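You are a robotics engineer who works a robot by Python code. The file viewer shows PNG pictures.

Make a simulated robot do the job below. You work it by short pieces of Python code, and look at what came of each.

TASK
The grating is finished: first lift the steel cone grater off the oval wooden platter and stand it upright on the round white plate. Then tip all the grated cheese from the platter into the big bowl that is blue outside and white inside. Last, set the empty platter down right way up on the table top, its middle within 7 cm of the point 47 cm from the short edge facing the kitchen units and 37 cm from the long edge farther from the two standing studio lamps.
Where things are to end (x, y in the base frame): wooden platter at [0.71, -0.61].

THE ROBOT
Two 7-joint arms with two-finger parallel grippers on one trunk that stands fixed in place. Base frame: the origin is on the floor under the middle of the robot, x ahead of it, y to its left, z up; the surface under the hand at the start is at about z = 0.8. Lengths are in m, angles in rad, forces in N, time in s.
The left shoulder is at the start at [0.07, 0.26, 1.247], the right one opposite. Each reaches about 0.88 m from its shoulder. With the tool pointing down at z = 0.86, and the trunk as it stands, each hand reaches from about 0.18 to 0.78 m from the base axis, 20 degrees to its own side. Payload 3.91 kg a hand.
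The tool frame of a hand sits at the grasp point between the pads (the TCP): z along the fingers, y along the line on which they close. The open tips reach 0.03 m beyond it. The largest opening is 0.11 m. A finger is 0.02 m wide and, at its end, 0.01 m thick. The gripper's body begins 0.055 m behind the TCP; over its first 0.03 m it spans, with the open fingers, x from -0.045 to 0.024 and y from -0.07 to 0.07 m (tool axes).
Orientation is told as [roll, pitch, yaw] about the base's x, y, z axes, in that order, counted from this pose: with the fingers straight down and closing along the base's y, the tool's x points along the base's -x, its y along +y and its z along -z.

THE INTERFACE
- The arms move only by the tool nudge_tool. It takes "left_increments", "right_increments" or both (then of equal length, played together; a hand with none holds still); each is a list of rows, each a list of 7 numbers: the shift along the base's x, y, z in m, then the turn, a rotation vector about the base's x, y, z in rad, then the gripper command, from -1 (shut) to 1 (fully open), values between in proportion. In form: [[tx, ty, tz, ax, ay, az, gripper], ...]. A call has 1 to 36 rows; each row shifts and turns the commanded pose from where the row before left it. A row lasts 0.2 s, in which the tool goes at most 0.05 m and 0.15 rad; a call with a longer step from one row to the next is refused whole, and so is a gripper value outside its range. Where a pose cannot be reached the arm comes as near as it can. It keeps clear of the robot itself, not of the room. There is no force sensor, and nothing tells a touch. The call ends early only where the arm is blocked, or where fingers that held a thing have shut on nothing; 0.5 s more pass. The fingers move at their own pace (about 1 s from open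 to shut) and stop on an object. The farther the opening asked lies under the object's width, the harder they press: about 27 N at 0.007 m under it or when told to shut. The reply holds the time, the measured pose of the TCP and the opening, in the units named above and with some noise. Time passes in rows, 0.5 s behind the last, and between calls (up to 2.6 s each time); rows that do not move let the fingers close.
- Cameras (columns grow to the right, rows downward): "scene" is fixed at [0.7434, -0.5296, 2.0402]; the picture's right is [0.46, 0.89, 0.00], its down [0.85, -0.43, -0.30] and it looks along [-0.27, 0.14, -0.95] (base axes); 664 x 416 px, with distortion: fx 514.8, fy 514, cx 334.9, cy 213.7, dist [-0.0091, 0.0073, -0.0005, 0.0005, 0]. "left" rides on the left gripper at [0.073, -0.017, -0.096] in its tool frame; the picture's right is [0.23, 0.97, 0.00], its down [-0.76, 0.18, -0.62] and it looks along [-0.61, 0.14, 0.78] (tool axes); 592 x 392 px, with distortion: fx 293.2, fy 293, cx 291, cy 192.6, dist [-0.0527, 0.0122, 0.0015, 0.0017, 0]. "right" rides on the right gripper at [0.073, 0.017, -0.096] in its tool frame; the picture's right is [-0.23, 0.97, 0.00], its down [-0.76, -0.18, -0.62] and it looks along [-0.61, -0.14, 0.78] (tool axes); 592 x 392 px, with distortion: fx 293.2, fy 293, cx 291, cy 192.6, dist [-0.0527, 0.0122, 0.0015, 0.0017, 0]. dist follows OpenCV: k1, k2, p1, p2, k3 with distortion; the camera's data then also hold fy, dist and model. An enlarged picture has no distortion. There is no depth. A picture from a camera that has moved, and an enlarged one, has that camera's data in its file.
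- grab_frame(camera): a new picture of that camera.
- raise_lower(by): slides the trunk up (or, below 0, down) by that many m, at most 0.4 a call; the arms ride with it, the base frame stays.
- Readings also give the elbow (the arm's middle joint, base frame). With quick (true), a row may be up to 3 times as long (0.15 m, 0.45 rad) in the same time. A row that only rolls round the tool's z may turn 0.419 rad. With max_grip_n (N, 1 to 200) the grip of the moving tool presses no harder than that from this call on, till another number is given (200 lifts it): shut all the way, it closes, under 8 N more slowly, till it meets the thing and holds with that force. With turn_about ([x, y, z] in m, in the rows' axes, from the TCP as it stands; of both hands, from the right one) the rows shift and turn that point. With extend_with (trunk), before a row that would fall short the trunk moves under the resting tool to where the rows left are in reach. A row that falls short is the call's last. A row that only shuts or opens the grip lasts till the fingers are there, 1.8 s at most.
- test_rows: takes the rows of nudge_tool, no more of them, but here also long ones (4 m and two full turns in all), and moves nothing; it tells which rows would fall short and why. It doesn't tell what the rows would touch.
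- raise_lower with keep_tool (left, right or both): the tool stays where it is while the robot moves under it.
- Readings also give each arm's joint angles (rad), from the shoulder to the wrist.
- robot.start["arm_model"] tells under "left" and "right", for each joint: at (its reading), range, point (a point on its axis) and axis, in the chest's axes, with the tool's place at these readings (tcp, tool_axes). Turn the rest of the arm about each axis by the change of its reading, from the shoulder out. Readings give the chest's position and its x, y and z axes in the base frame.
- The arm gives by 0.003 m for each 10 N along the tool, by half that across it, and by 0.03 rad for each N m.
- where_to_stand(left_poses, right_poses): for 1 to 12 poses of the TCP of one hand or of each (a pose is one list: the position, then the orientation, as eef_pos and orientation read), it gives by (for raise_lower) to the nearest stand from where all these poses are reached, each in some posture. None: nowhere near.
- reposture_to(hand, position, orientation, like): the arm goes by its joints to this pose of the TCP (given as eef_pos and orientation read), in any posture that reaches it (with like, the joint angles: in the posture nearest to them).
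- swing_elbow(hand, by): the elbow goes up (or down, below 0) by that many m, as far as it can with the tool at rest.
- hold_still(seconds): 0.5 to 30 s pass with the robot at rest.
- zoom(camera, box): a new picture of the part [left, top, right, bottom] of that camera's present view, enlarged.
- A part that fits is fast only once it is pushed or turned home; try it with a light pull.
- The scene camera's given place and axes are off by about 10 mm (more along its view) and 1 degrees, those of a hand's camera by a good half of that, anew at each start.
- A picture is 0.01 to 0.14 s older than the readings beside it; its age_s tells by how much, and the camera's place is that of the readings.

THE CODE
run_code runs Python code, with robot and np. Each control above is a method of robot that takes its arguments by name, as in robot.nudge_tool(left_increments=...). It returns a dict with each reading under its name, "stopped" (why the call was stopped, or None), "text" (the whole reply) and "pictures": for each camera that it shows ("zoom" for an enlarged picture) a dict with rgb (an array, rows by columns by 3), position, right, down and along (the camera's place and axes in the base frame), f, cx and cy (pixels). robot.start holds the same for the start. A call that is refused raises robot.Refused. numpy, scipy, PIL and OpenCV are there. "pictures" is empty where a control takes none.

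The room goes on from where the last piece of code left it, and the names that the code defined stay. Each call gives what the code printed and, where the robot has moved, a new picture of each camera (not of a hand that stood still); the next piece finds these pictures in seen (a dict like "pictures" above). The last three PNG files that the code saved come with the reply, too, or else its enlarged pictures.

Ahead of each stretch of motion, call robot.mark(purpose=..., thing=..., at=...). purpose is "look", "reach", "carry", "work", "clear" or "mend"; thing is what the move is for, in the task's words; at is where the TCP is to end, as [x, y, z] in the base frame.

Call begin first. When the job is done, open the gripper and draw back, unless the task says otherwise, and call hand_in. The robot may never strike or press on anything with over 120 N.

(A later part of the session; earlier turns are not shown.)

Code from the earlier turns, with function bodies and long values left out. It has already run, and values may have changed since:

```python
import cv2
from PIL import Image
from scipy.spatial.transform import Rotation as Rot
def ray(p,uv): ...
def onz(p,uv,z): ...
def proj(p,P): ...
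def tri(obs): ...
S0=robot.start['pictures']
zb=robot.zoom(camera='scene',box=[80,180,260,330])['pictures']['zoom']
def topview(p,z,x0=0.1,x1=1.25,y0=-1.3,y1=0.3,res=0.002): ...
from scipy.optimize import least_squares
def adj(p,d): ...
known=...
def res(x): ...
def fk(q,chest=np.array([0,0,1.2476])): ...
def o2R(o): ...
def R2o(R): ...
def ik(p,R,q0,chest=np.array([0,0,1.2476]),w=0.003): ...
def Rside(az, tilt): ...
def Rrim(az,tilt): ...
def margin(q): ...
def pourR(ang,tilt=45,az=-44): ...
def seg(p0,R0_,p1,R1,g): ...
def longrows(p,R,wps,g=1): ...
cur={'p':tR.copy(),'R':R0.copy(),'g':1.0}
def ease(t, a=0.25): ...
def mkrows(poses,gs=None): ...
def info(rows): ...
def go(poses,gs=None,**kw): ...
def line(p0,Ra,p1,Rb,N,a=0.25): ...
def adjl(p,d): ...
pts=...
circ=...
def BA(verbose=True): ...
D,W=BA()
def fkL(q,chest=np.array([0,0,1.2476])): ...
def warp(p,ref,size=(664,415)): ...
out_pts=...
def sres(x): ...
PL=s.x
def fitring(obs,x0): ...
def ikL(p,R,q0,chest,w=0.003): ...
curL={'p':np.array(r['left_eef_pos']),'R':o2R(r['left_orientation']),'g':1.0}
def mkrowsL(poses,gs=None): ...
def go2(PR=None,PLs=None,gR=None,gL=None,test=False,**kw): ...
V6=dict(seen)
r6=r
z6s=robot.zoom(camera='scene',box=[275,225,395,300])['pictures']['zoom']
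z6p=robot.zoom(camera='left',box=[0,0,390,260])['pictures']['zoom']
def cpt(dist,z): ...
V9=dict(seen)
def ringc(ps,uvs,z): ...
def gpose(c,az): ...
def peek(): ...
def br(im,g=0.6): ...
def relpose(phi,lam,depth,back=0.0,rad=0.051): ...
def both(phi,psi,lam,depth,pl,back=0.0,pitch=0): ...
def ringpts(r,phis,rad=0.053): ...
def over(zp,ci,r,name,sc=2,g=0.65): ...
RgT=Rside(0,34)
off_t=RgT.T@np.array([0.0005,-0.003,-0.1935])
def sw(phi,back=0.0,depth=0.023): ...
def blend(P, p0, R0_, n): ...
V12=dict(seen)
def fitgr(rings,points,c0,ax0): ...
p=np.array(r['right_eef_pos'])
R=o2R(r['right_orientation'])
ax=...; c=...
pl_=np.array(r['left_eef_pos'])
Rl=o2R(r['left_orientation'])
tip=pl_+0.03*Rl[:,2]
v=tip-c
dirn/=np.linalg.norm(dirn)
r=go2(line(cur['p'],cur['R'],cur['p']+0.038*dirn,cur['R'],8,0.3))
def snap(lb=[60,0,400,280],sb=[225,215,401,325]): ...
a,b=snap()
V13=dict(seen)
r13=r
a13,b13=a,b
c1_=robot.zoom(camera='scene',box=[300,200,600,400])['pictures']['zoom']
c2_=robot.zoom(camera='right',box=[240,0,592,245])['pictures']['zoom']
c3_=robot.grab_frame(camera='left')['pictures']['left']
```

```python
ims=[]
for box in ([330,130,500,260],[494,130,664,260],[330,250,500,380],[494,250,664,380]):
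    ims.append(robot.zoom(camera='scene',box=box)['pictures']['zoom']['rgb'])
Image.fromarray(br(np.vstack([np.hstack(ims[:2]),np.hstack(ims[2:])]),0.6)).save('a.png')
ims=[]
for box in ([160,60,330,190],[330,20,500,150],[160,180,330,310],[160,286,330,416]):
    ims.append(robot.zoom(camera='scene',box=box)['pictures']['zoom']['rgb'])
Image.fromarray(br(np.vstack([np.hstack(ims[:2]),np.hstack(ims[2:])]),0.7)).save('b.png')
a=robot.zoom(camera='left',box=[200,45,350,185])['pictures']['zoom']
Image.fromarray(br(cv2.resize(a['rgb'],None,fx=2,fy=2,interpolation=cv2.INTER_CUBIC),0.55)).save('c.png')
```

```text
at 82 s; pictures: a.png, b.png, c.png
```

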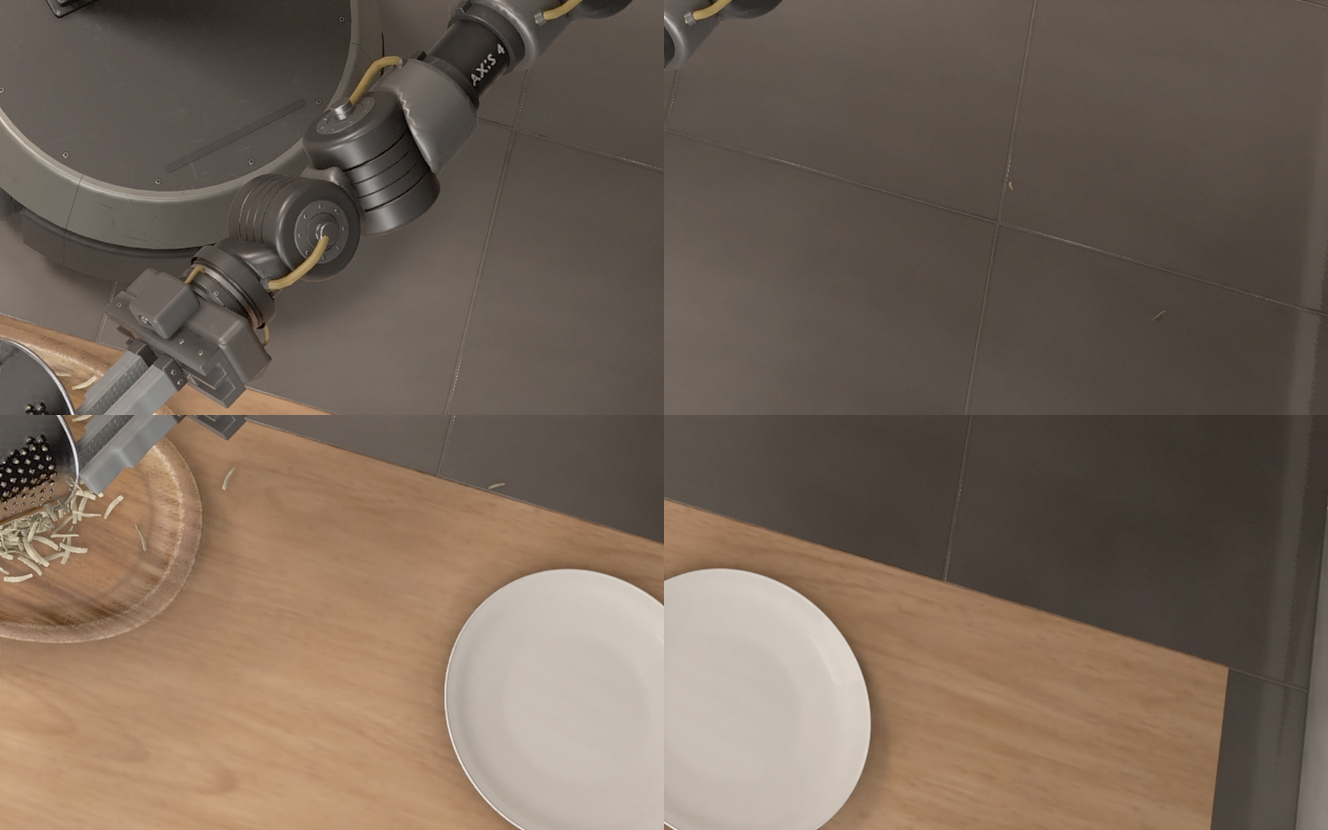

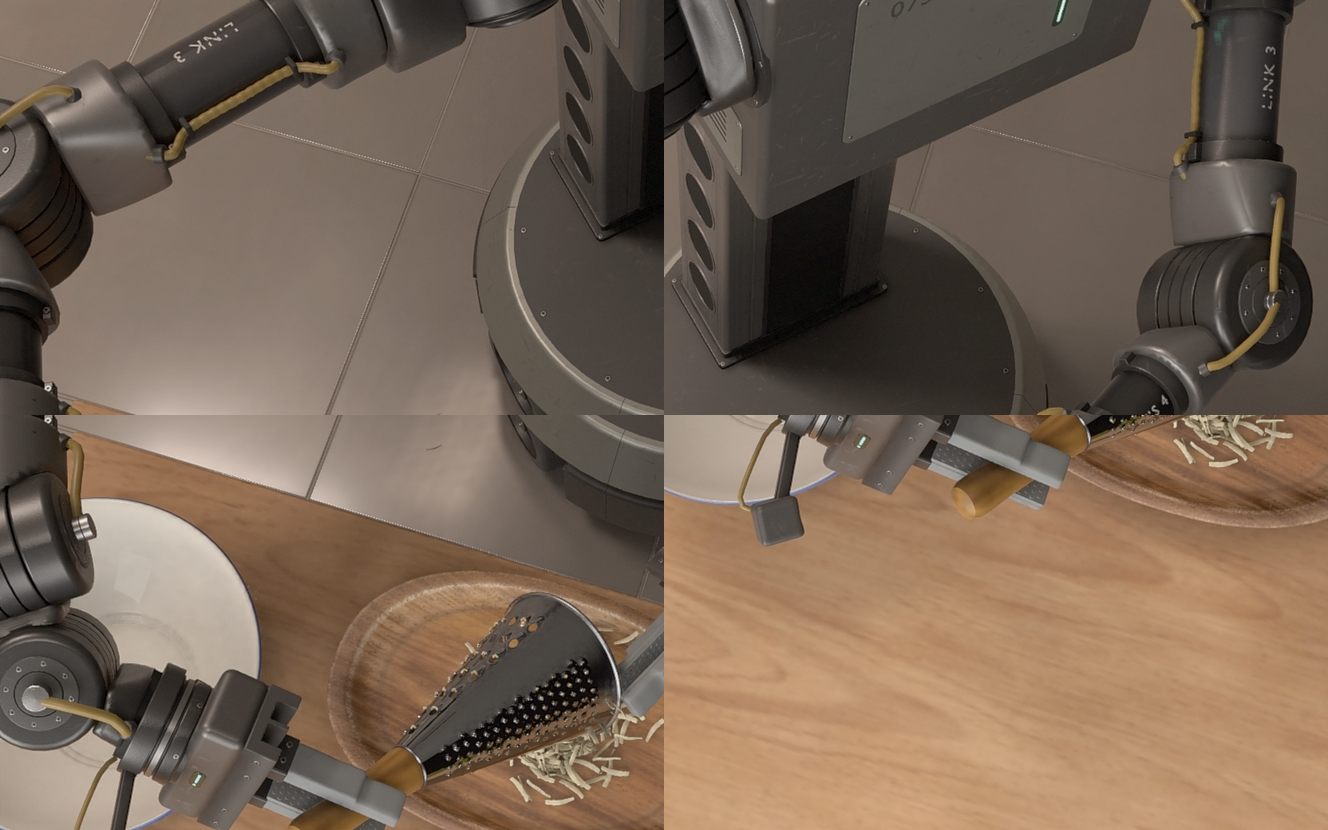

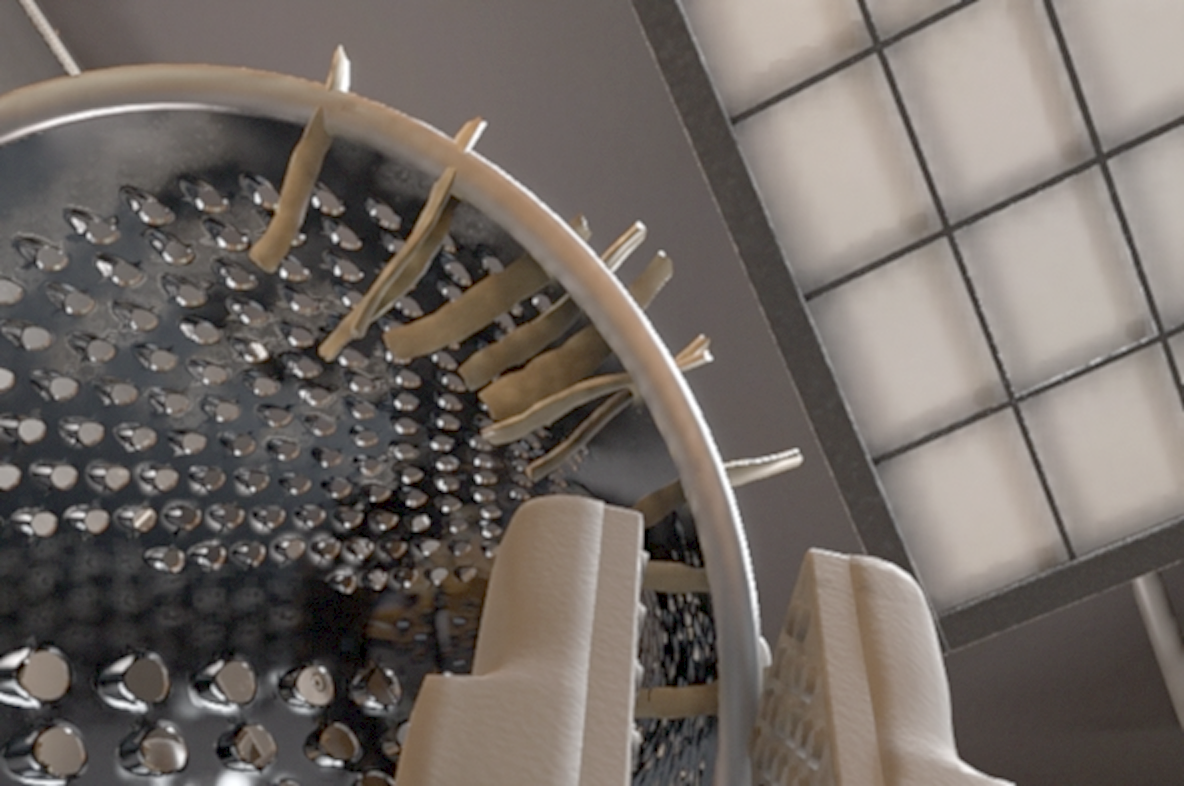

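```python
def px(box,uv):
    cx,cy=(box[0]+box[2])/2,(box[1]+box[3])/2;k=415/130
    return (cx+(uv[0]-332)/k,cy+(uv[1]-207.5)/k)
spots=[px([494,130,664,260],(1011-664,186)),px([494,130,664,260],(1159-664,315)),px([330,250,500,380],(496,486-415)),px([160,180,330,310],(433,447-415)),px([330,250,500,380],(228,478-415))]
print(spots)
rows=[]
for V in (S0,V6,V9,V12,V13):
    im=V['scene']['rgb'].astype(float).mean(2);row=[]
    for x,y in spots:
        x,y=int(round(x)),int(round(y));c_=im[y-12:y+13,x-12:x+13];c_=np.clip(128+(c_-np.median(c_))*8,0,255)
        row.append(cv2.resize(c_.astype(np.uint8),None,fx=6,fy=6,interpolation=cv2.INTER_CUBIC))
    rows.append(np.hstack(row))
Image.fromarray(np.vstack(rows)).save('a.png')
print(onz(adjl(S0['scene'],D[0]),spots[:4],0.0),onz(adjl(S0['scene'],D[0]),spots[4],0.805))
```

```text
[(583.6987951807229, 188.26506024096386), (630.0602409638554, 228.67469879518072), (466.3734939759036, 272.2409638554217), (276.6385542168675, 190.02409638554218), (382.421686746988, 269.73493975903614)]
[[ 0.5537  0.7893  0.    ]
 [ 0.7905  0.8526  0.    ]
 [ 0.6269  0.1502  0.    ]
 [-0.0485 -0.3709  0.    ]] [ 0.5707 -0.2957  0.805 ]
at 82 s; pictures: a.png
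```

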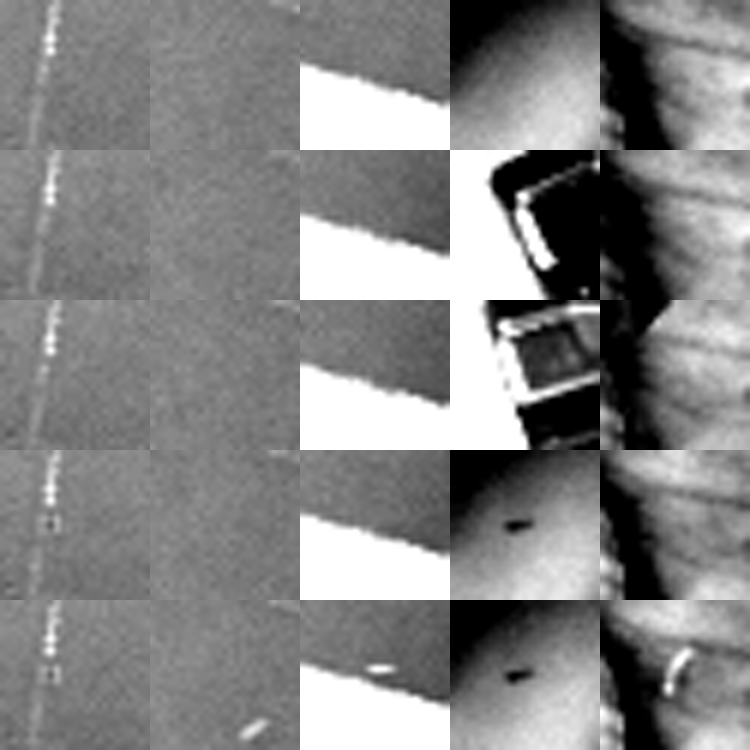

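```python
p=np.array(r13['right_eef_pos']);R=o2R(r13['right_orientation'])
c,ax=fitgr([(2,a13,np.array([(280,450),(320,290),(420,200),(530,174),(650,207),(750,295),(798,430),(785,560),(755,625),(520,735),(380,670),(305,565)])/2),
 (0,b13,np.array([(478,121),(440,135),(530,143),(585,198),(618,265),(618,330)])/1.5)],
 [(0,b13,np.array((54,558))/1.5,0.237),(1,V13['right'],(262.5,134.5),0.237)],p+R@off_t,(R@RgT.T)[:,2])
print(c,ax,'in tool',R.T@(c-p),R.T@ax,'tcp from axis',np.linalg.norm(np.cross(p-c,ax)),(p-c)@ax)
print('tilt',np.degrees(np.arctan2(-(R.T@ax)[2],(R.T@ax)[0])))
RgT=Rside(0,36);off_t=RgT.T@np.array([0.002,-0.001,-0.1935]);print(off_t)
curL.update(p=np.array(r13['left_eef_pos']),R=o2R(r13['left_orientation']))
cnow=cur['p']+cur['R']@off_t;c1=np.array([0.525,-0.455,0.895]);R1=Rside(3,36)
N=12;rv=Rot.from_matrix(R1@cur['R'].T).as_rotvec();PR=[]
for s_ in ease(np.arange(1,N+1)/N,0.25):
    R=Rot.from_rotvec(rv*s_).as_matrix()@cur['R'];PR.append((cnow+(c1-cnow)*s_-R@off_t,R))
PR=[(cur['p'],cur['R'])]*2+PR
Lend=np.array([0.44,0.02,1.03]);RLend=Rside(-60,25)
c1L=curL['p']-0.2*curL['R'][:,2]+[0,0,0.01]
PLs=[((1-s_)**2*curL['p']+2*s_*(1-s_)*c1L+s_**2*Lend,b_) for s_,(a_,b_) in zip(ease(np.arange(1,15)/14,0.25),line(curL['p'],curL['R'],Lend,RLend,14))]
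PC=line(PR[-1][0],R1,np.array([0.841,-0.1545,0.86])-R1@off_t,R1,14)
go2(PR+PC,PLs+[PLs[-1]]*14,test=True)
```

```text
rms 0.001
[ 0.4985 -0.4349  0.9308] [ 0.1986 -0.8345  0.514 ] in tool [-0.1635  0.0046  0.1089] [ 0.8371 -0.0223 -0.5466] tcp from axis 0.001871372318009162 0.1964791880906637
tilt 33.14238273665322
[-0.1554  0.001   0.1154]
[(28, np.float64(0.0417), np.float64(0.1167)), (28, np.float64(0.0416), np.float64(0.2321))] every row is in reach
at 82 s; pictures: scene
```

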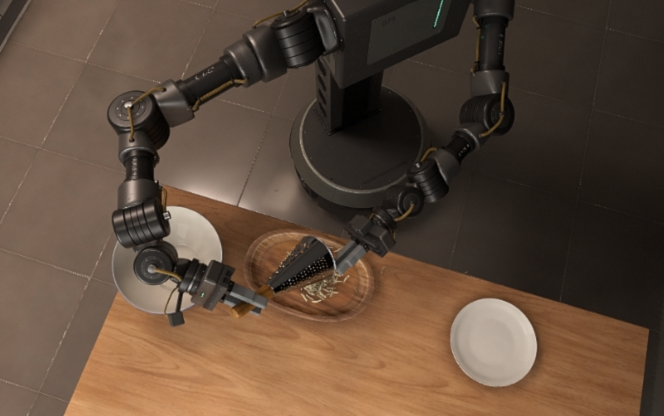

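```python
RgT=Rside(0,33.5);off_t=np.array([-0.162,0.002,0.109])
cnow=cur['p']+cur['R']@off_t;c1=np.array([0.525,-0.452,0.895]);R1=Rside(3,33.5)
N=12;rv=Rot.from_matrix(R1@cur['R'].T).as_rotvec();PR=[]
for s_ in ease(np.arange(1,N+1)/N,0.25):
    R=Rot.from_rotvec(rv*s_).as_matrix()@cur['R'];PR.append((cnow+(c1-cnow)*s_-R@off_t,R))
PR=[(cur['p'],cur['R'])]*2+PR
Lend=np.array([0.47,0.02,0.93]);RLend=Rrim(-62,5)
PLs=[((1-s_)**2*curL['p']+2*s_*(1-s_)*c1L+s_**2*Lend,b_) for s_,(a_,b_) in zip(ease(np.arange(1,15)/14,0.25),line(curL['p'],curL['R'],Lend,RLend,14))]
t=go2(PR,PLs,test=True)
if t.startswith('every'):
    robot.mark(purpose='carry',thing='steel cone grater',at=[0.841,-0.1545,1.005])
    r=go2(PR,PLs,None,list(np.linspace(-0.7,1,14)))
    a,b=snap([60,20,460,290],[225,215,401,335])
```

```text
[(14, np.float64(0.02), np.float64(0.1173)), (14, np.float64(0.0396), np.float64(0.086))] every row is in reach
stopped: None t 85.2 chest [0.0012, -0.0006, 1.0758]
right [0.5239, -0.4509, 1.0904] err [ 0.0005 -0.0008  0.0001] rerr [0.0031 0.0033 0.0082] w 0.0248 q [2.553, 1.332, -2.021, 2.168, -1.154, -0.209, -0.822] elbow [0.1459, -0.619, 1.1679]
left [0.4694, 0.0182, 0.9299] err [-0.0006 -0.0018 -0.0001] rerr [-0.0011  0.0074  0.0019] w 0.11 q [1.065, 0.742, -1.445, 2.297, 0.031, -0.463, -0.422] elbow [0.3339, 0.4937, 0.9368]
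at 85 s; pictures: scene, right, left, a.png, b.png
```

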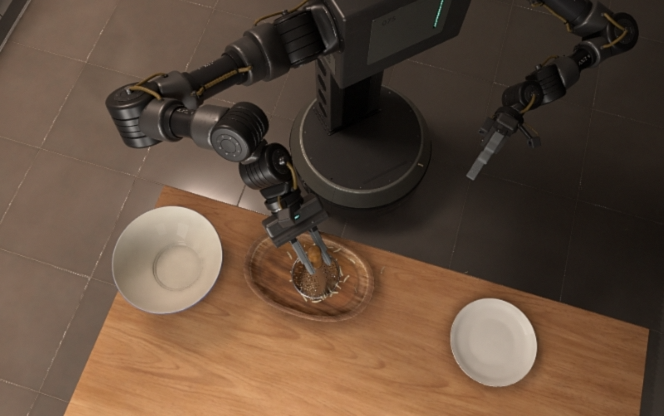

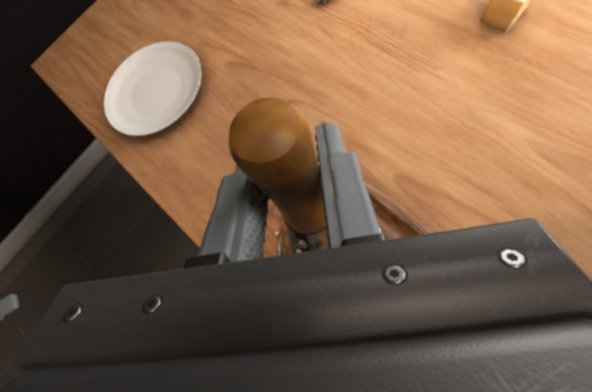

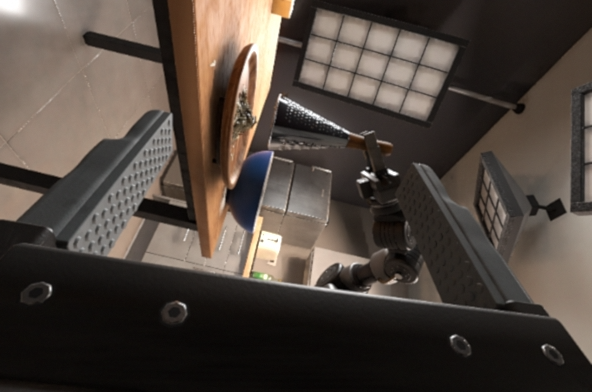

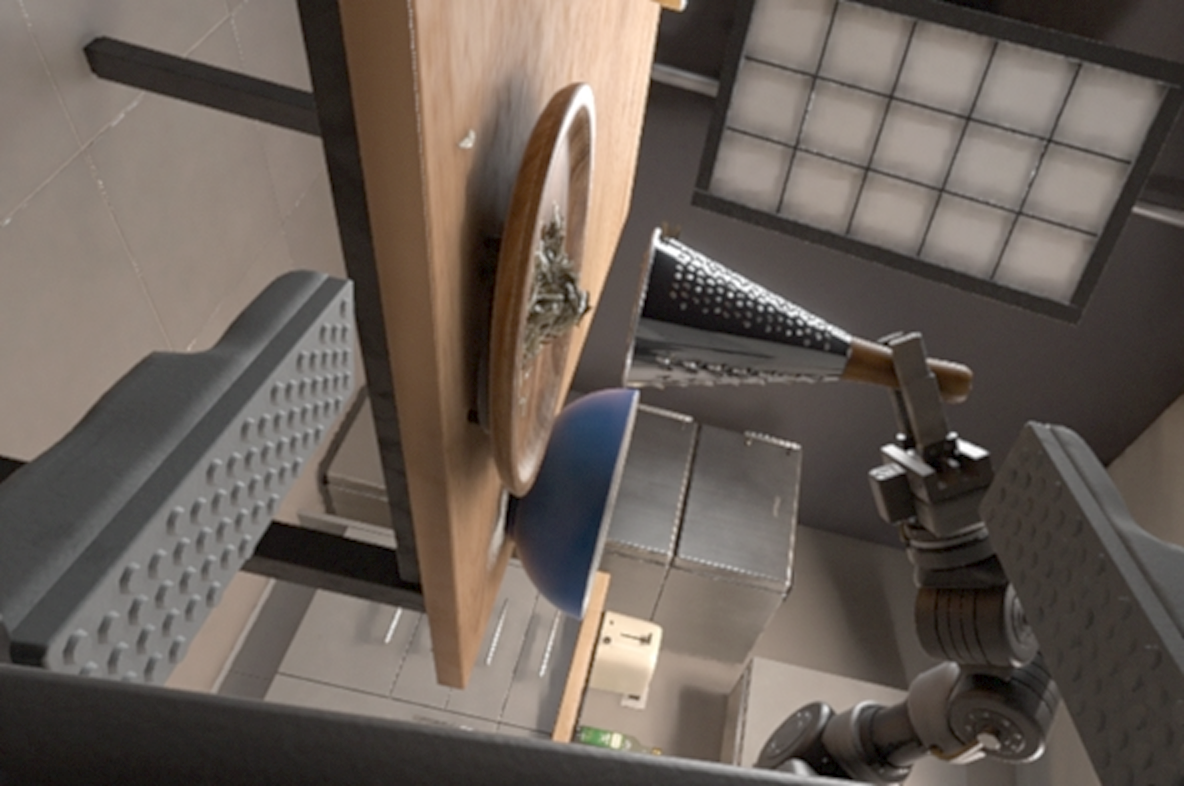

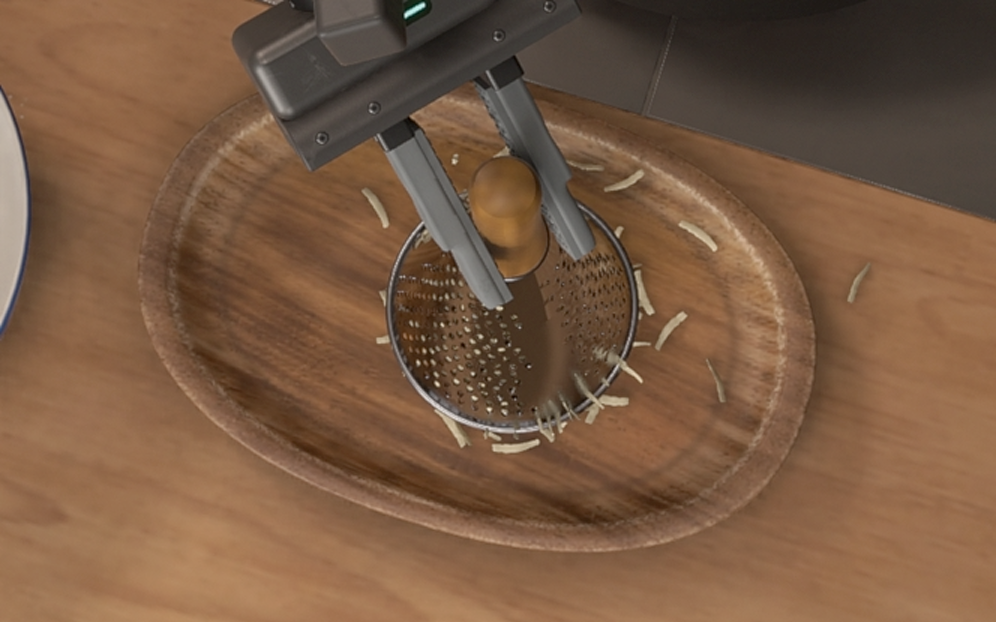

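```python
V14=dict(seen);r14=r;a14,b14=a,b
p=np.array(r['right_eef_pos']);R=o2R(r['right_orientation'])
pts['stray']=[(0,b14,np.array((858,284))/1.5),(2,a14,np.array((467,140))/2)]
pts['corner2']=[(0,zb,(317,14)),(2,a14,np.array((462,688))/2)]
pts['corner']+=[(1,V6['right'],(37,59)),(1,V9['right'],(12,121)),(1,V14['right'],(31,66))]
circ['bowl'][1].append((1,V9['right'],[(544,219),(591,178)]))
known+=[(0,z6s,(443,139),np.array(r6['left_eef_pos'])+o2R(r6['left_orientation'])@[-0.0105,0.024,0.03])]
D,W=BA()
c,ax=fitgr([(2,a14,np.array([(659,232),(648,270),(636,320),(625,385)])/2),
 (0,b14,np.array([(389,305),(420,388),(515,431),(605,388),(636,305),(608,230),(415,232)])/1.5)],
 [(0,b14,np.array((505,182))/1.5,0.237),(1,V14['right'],(266.5,131),0.237),(2,a14,np.array((968,384))/2,0.237),(2,a14,np.array((642,308))/2,0.0)],p+R@off_t,(R@RgT.T)[:,2])
print(c,ax,c-p)
z14=robot.zoom(camera='left',box=[185,35,290,200])['pictures']['zoom']
Image.fromarray(np.rot90(br(cv2.resize(z14['rgb'],None,fx=3,fy=3,interpolation=cv2.INTER_CUBIC),0.55)[:,500:1250])).save('a.png')
z14p=robot.zoom(camera='right',box=[70,30,235,145])['pictures']['zoom'];Image.fromarray(z14p['rgb']).save('b.png')
```

```text
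[[ 0.0002 -0.0031 -0.0009  0.0057  0.0119  0.0114]
 [-0.0006  0.0022 -0.0013 -0.0049 -0.0039 -0.0061]
 [-0.0011 -0.0013  0.0039  0.0076 -0.0036  0.0021]] 8.173029850902541 140
handle [ 0.5014 -0.4612  1.0653] [0.0025 0.0007 0.0034]
shred [ 0.4438 -0.4161  0.8376] [0.0014 0.0011 0.0044]
crumb [ 0.4354 -0.4376  0.826 ] [0.0025 0.0014 0.012 ]
shred2 [ 0.5419 -0.3923  0.8294] [0.0018 0.001  0.0042]
shred3 [ 0.4881 -0.3988  0.8294] [0.0016 0.001  0.0043]
corner [0.9909 0.1934 0.8007] [0.0051 0.0056 0.0055]
stray [ 0.5719 -0.295   0.8025] [0.0019 0.0039 0.0026]
corner2 [ 0.1137 -0.6835  0.7979] [0.0041 0.0048 0.0045]
ring [ 0.502  -0.4617  0.83    0.0542] [0.0018 0.0008 0.0045 0.0008]
plate [ 0.8414 -0.1544  0.8205  0.1008] [0.0034 0.0027 0.0041 0.001 ]
bowl [ 0.3337 -0.7297  0.9014  0.1248] [0.0021 0.0029 0.0049 0.0013]
rms 0.0008
[ 0.5231 -0.4511  0.8989] [0.0193 0.0048 0.9998] [-0.0008 -0.0002 -0.1915]
at 85 s; pictures: a.png, b.png
```

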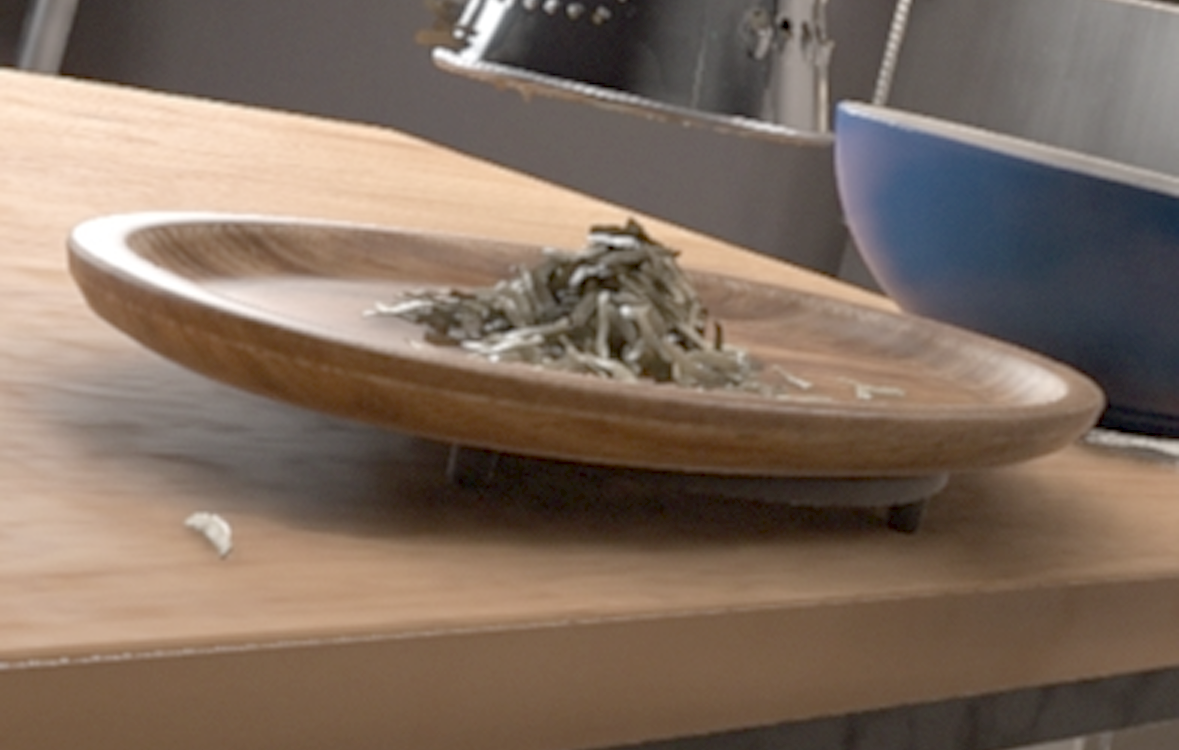

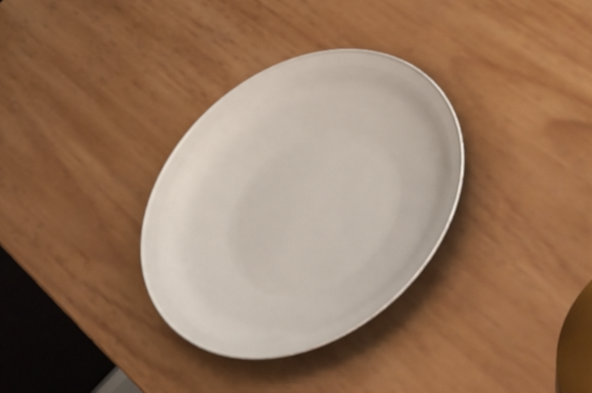

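```python
pp=adjl(z14p,D[1])
print('rim',ringc(pp,[(140,248),(250,360),(465,165),(347,48),(203,112),(403,292)],0.8205))
for zz in (0.804,0.808,0.812): print(zz,ringc(pp,[(228,240),(275,294),(402,190),(345,138),(262,172),(365,262)],zz))
RgT=Rside(0,32.8);off_t=RgT.T@np.array([0.0015,-0.0002,-0.192]);R1=Rside(5,32.8)
cnow=cur['p']+cur['R']@off_t;cP=np.array([0.8414,-0.1544,0.828])
N=15;PR=[]
for s_,(a_,R) in zip(ease(np.arange(1,N+1)/N,0.3),line(cur['p'],cur['R'],cur['p'],R1,N)):
    c=cnow+(cP-cnow)*s_;c[2]=cnow[2]+(0.85-cnow[2])*s_**3;PR.append((c-R@off_t,R))
PR[-1]=(PR[-1][0]-[0,0,0.005],R1)
PR+=[(cP+[0,0,0.006]-R1@off_t,R1),(cP-R1@off_t,R1)]
t=go2(PR,test=True)
if t.startswith('every'):
    r=go2(PR)
    b=robot.zoom(camera='scene',box=[420,285,570,400])['pictures']['zoom']
    c_=robot.zoom(camera='right',box=[170,100,440,270])['pictures']['zoom']
    zpl=robot.zoom(camera='scene',box=[232,222,392,330])['pictures']['zoom']
```

```text
rim [ 0.8415 -0.1534  0.1011]
0.804 [ 0.8416 -0.1514  0.0535]
0.808 [ 0.838  -0.1546  0.053 ]
0.812 [ 0.8344 -0.1578  0.0525]
[(17, np.float64(0.0418), np.float64(0.0033))] every row is in reach
stopped: None t 89.0 chest [0.0012, -0.0003, 1.0755]
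right [0.8414, -0.151, 1.0224] err [0.0015 0.0033 0.0024] rerr [ 0.0006 -0.0006  0.0032] w 0.0248 q [1.916, 0.202, -2.039, 1.007, -0.684, -0.206, -0.78] elbow [0.4294, -0.3109, 1.1911]
at 89 s; pictures: scene, right, 168_zoom.png, 169_zoom.png, 170_zoom.png
```

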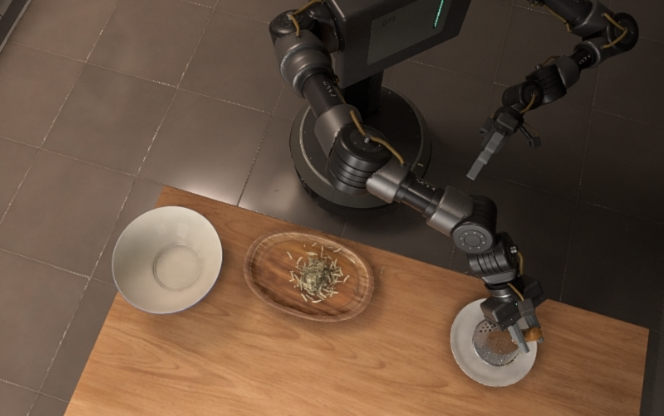

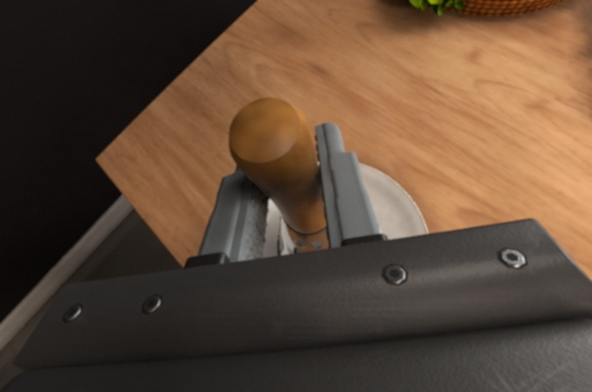

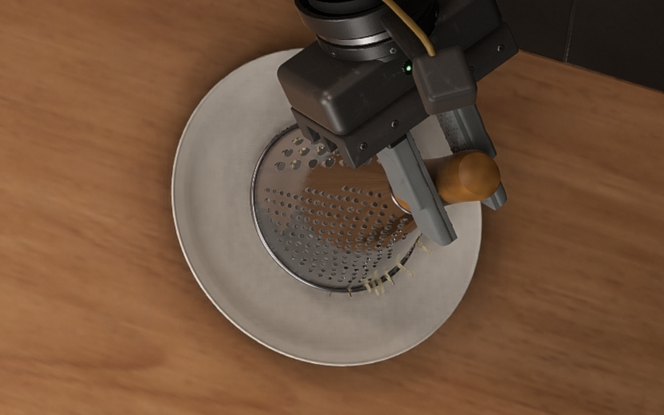

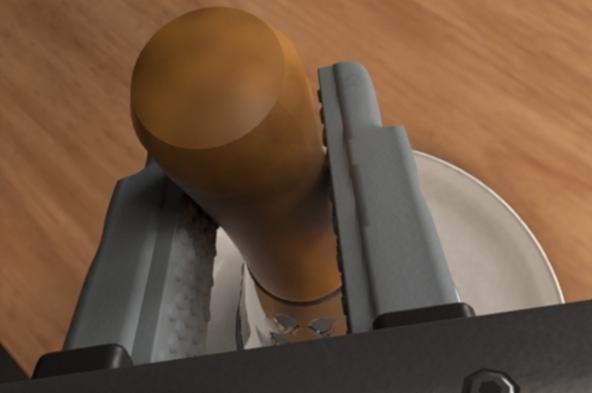

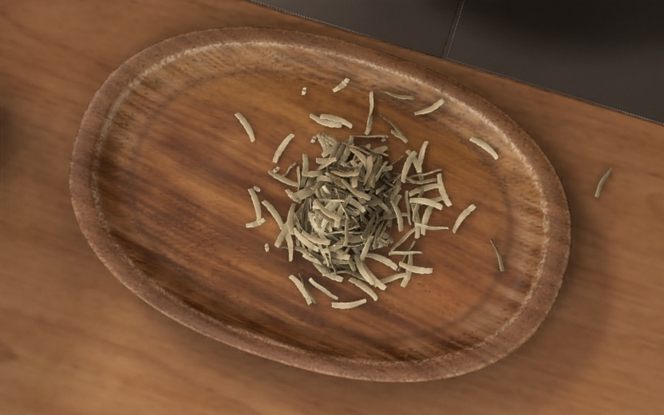

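```python
ps=adjl(b,D[0])
c=ringc(ps,[(249,195),(265,150),(272,254),(305,284),(345,292),(385,282),(412,252)],0.830);print(c)
cp=ringc(ps,[(171,195),(482,222),(340,366),(214,90),(214,306),(441,326)],0.8205);print(cp)
dxy=cp[:2]-c[:2];print(dxy)
p0=cur['p'].copy()
PR=[(p0+np.array([*(dxy*a_),-dz]),cur['R']) for a_,dz in((0.4,0.004),(0.8,0.009),(1,0.013),(1,0.016),(1,0.0185),(1,0.020))]
r=go2(PR)
b2=robot.zoom(camera='scene',box=[420,285,570,400])['pictures']['zoom']
c2_=robot.zoom(camera='right',box=[170,100,440,270])['pictures']['zoom']
b3=robot.zoom(camera='scene',box=[460,320,548,375])['pictures']['zoom']
```

```text
[ 199.6596 -418.3208  462.9982]
[ 0.841  -0.1547  0.0995]
[-198.8186  418.166 ]
Traceback (most recent call last):
  File "code57", line 8, in <module>
    r=go2(PR)
  File "code23", line 15, in go2
    r=robot.nudge_tool(**a,**kw);LOG.append(r)
Refused: -79.52745796322107 is not a number from -1.5 to 1.5
at 89 s; pictures: none, as the robot has not moved
```

```python
def ringc(ps,uvs,z):
    Q=onz(ps,uvs,z)[:,:2]
    x=np.linalg.lstsq(np.c_[2*Q,np.ones(len(Q))],(Q**2).sum(1),rcond=None)[0]
    return np.array([x[0],x[1],np.sqrt(x[2]+x[0]**2+x[1]**2)])
c=ringc(ps,[(249,195),(265,150),(272,254),(305,284),(345,292),(385,282),(412,252)],0.830);print(c)
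dxy=cp[:2]-c[:2];print(dxy);assert np.abs(dxy).max()<0.008
p0=cur['p'].copy()
PR=[(p0+np.array([*(dxy*a_),-dz]),cur['R']) for a_,dz in((0.4,0.004),(0.8,0.009),(1,0.013),(1,0.016),(1,0.0185),(1,0.020))]
r=go2(PR)
b2=robot.zoom(camera='scene',box=[420,285,570,400])['pictures']['zoom']
c2_=robot.zoom(camera='right',box=[170,100,440,270])['pictures']['zoom']
b3=robot.zoom(camera='scene',box=[460,320,548,375])['pictures']['zoom']
```

```text
[ 0.8428 -0.1521  0.0546]
[-0.0018 -0.0026]
stopped: None t 90.5 chest [0.0007, -0.0003, 1.0756]
right [0.8376, -0.1557, 1.0028] err [-0.0005  0.0013  0.0028] rerr [ 0.0026 -0.0055  0.0027] w 0.0248 q [1.892, 0.225, -2.042, 1.049, -0.656, -0.248, -0.778] elbow [0.4307, -0.3191, 1.1797]
at 90 s; pictures: scene, right, 173_zoom.png, 174_zoom.png, 175_zoom.png
```

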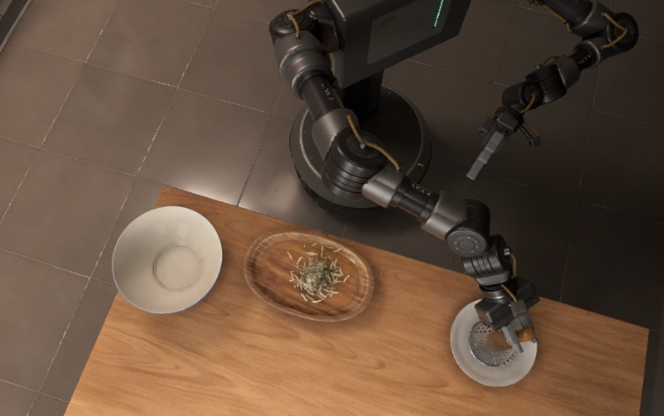

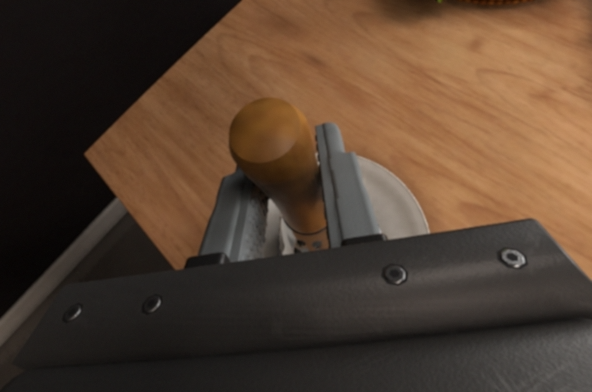

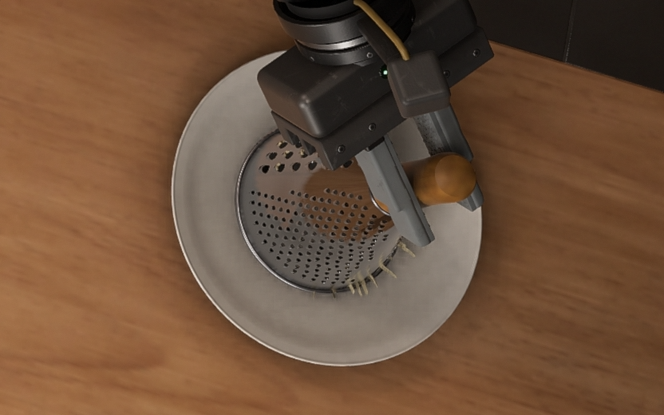

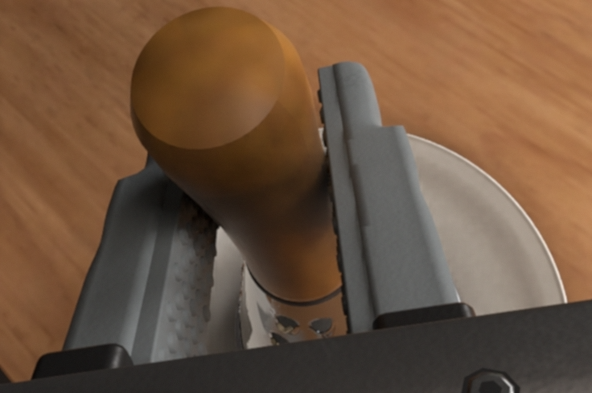

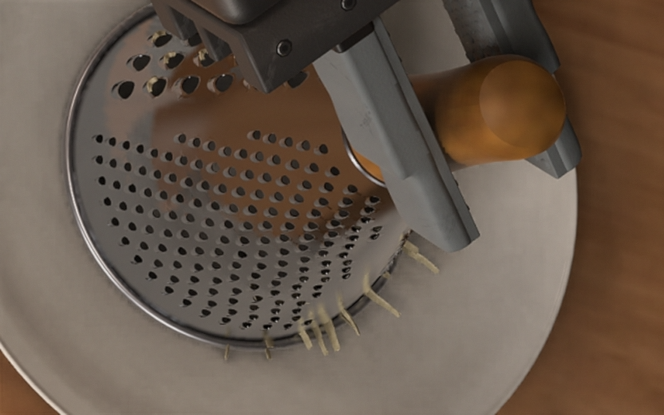

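```python
out_pts+=[(0,zpl,[(69,180),(85,112),(130,60),(190,32),(245,27),(320,38),(400,62),(470,92),(530,137),(565,195),(570,245),(548,310),(500,357),(440,378),(380,381),(300,369),(220,342),(150,304),(100,260),(76,220)])]
s=least_squares(sres,PL);PL=s.x;print(PL,np.degrees(PL[3]),s.fun.std())
u=np.array([np.cos(PL[3]),np.sin(PL[3]),0]);n=np.array([u[1],-u[0],0])
def contour(sv,z,N=240):
    t=np.linspace(0,2*np.pi,N);e=PL[6]
    U=(PL[4]-sv)*np.sign(np.cos(t))*np.abs(np.cos(t))**(2/e);V=(PL[5]-sv)*np.sign(np.sin(t))*np.abs(np.sin(t))**(2/e)
    return np.array([PL[0],PL[1],z])+np.outer(U,u)+np.outer(V,n)
def draw(zp,ci,curves,sc=3,g=0.55):
    im=br(cv2.resize(zp['rgb'],None,fx=sc,fy=sc,interpolation=cv2.INTER_CUBIC),g)
    for Q,col in curves:
        for a_ in proj(adjl(zp,D[ci]),Q).reshape(-1,2):
            if np.abs(a_).max()<5000: cv2.circle(im,tuple(int(v) for v in sc*(a_+0.5)),1,col,-1)
    return im
t_=np.linspace(0,2*np.pi,120)
cur_=[(contour(0,0.837),(0,255,0)),(contour(0.012,0.839),(255,255,0)),(contour(0.007,0.825),(0,255,255)),(contour(0.018,0.820),(255,0,255)),(np.array([PL[0],PL[1],0.816])+0.075*np.stack([np.cos(t_),np.sin(t_),0*t_],1),(255,0,0))]
Image.fromarray(np.rot90(draw(z14,2,cur_)[:,500:1250])).save('a.png')
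Image.fromarray(np.rot90(draw(z6p,2,cur_,2.5,0.6)[:,100:1100])).save('b.png')
Image.fromarray(draw(zpl,0,cur_[:2]+[(contour(0.028,0.828),(0,255,255))],2,0.8)).save('c.png')
```

```text
[ 0.5031 -0.461   0.8369  0.7808  0.159   0.1017  2.2498] 44.736520907196905 0.0018040703382108047
at 90 s; pictures: a.png, b.png, c.png
```

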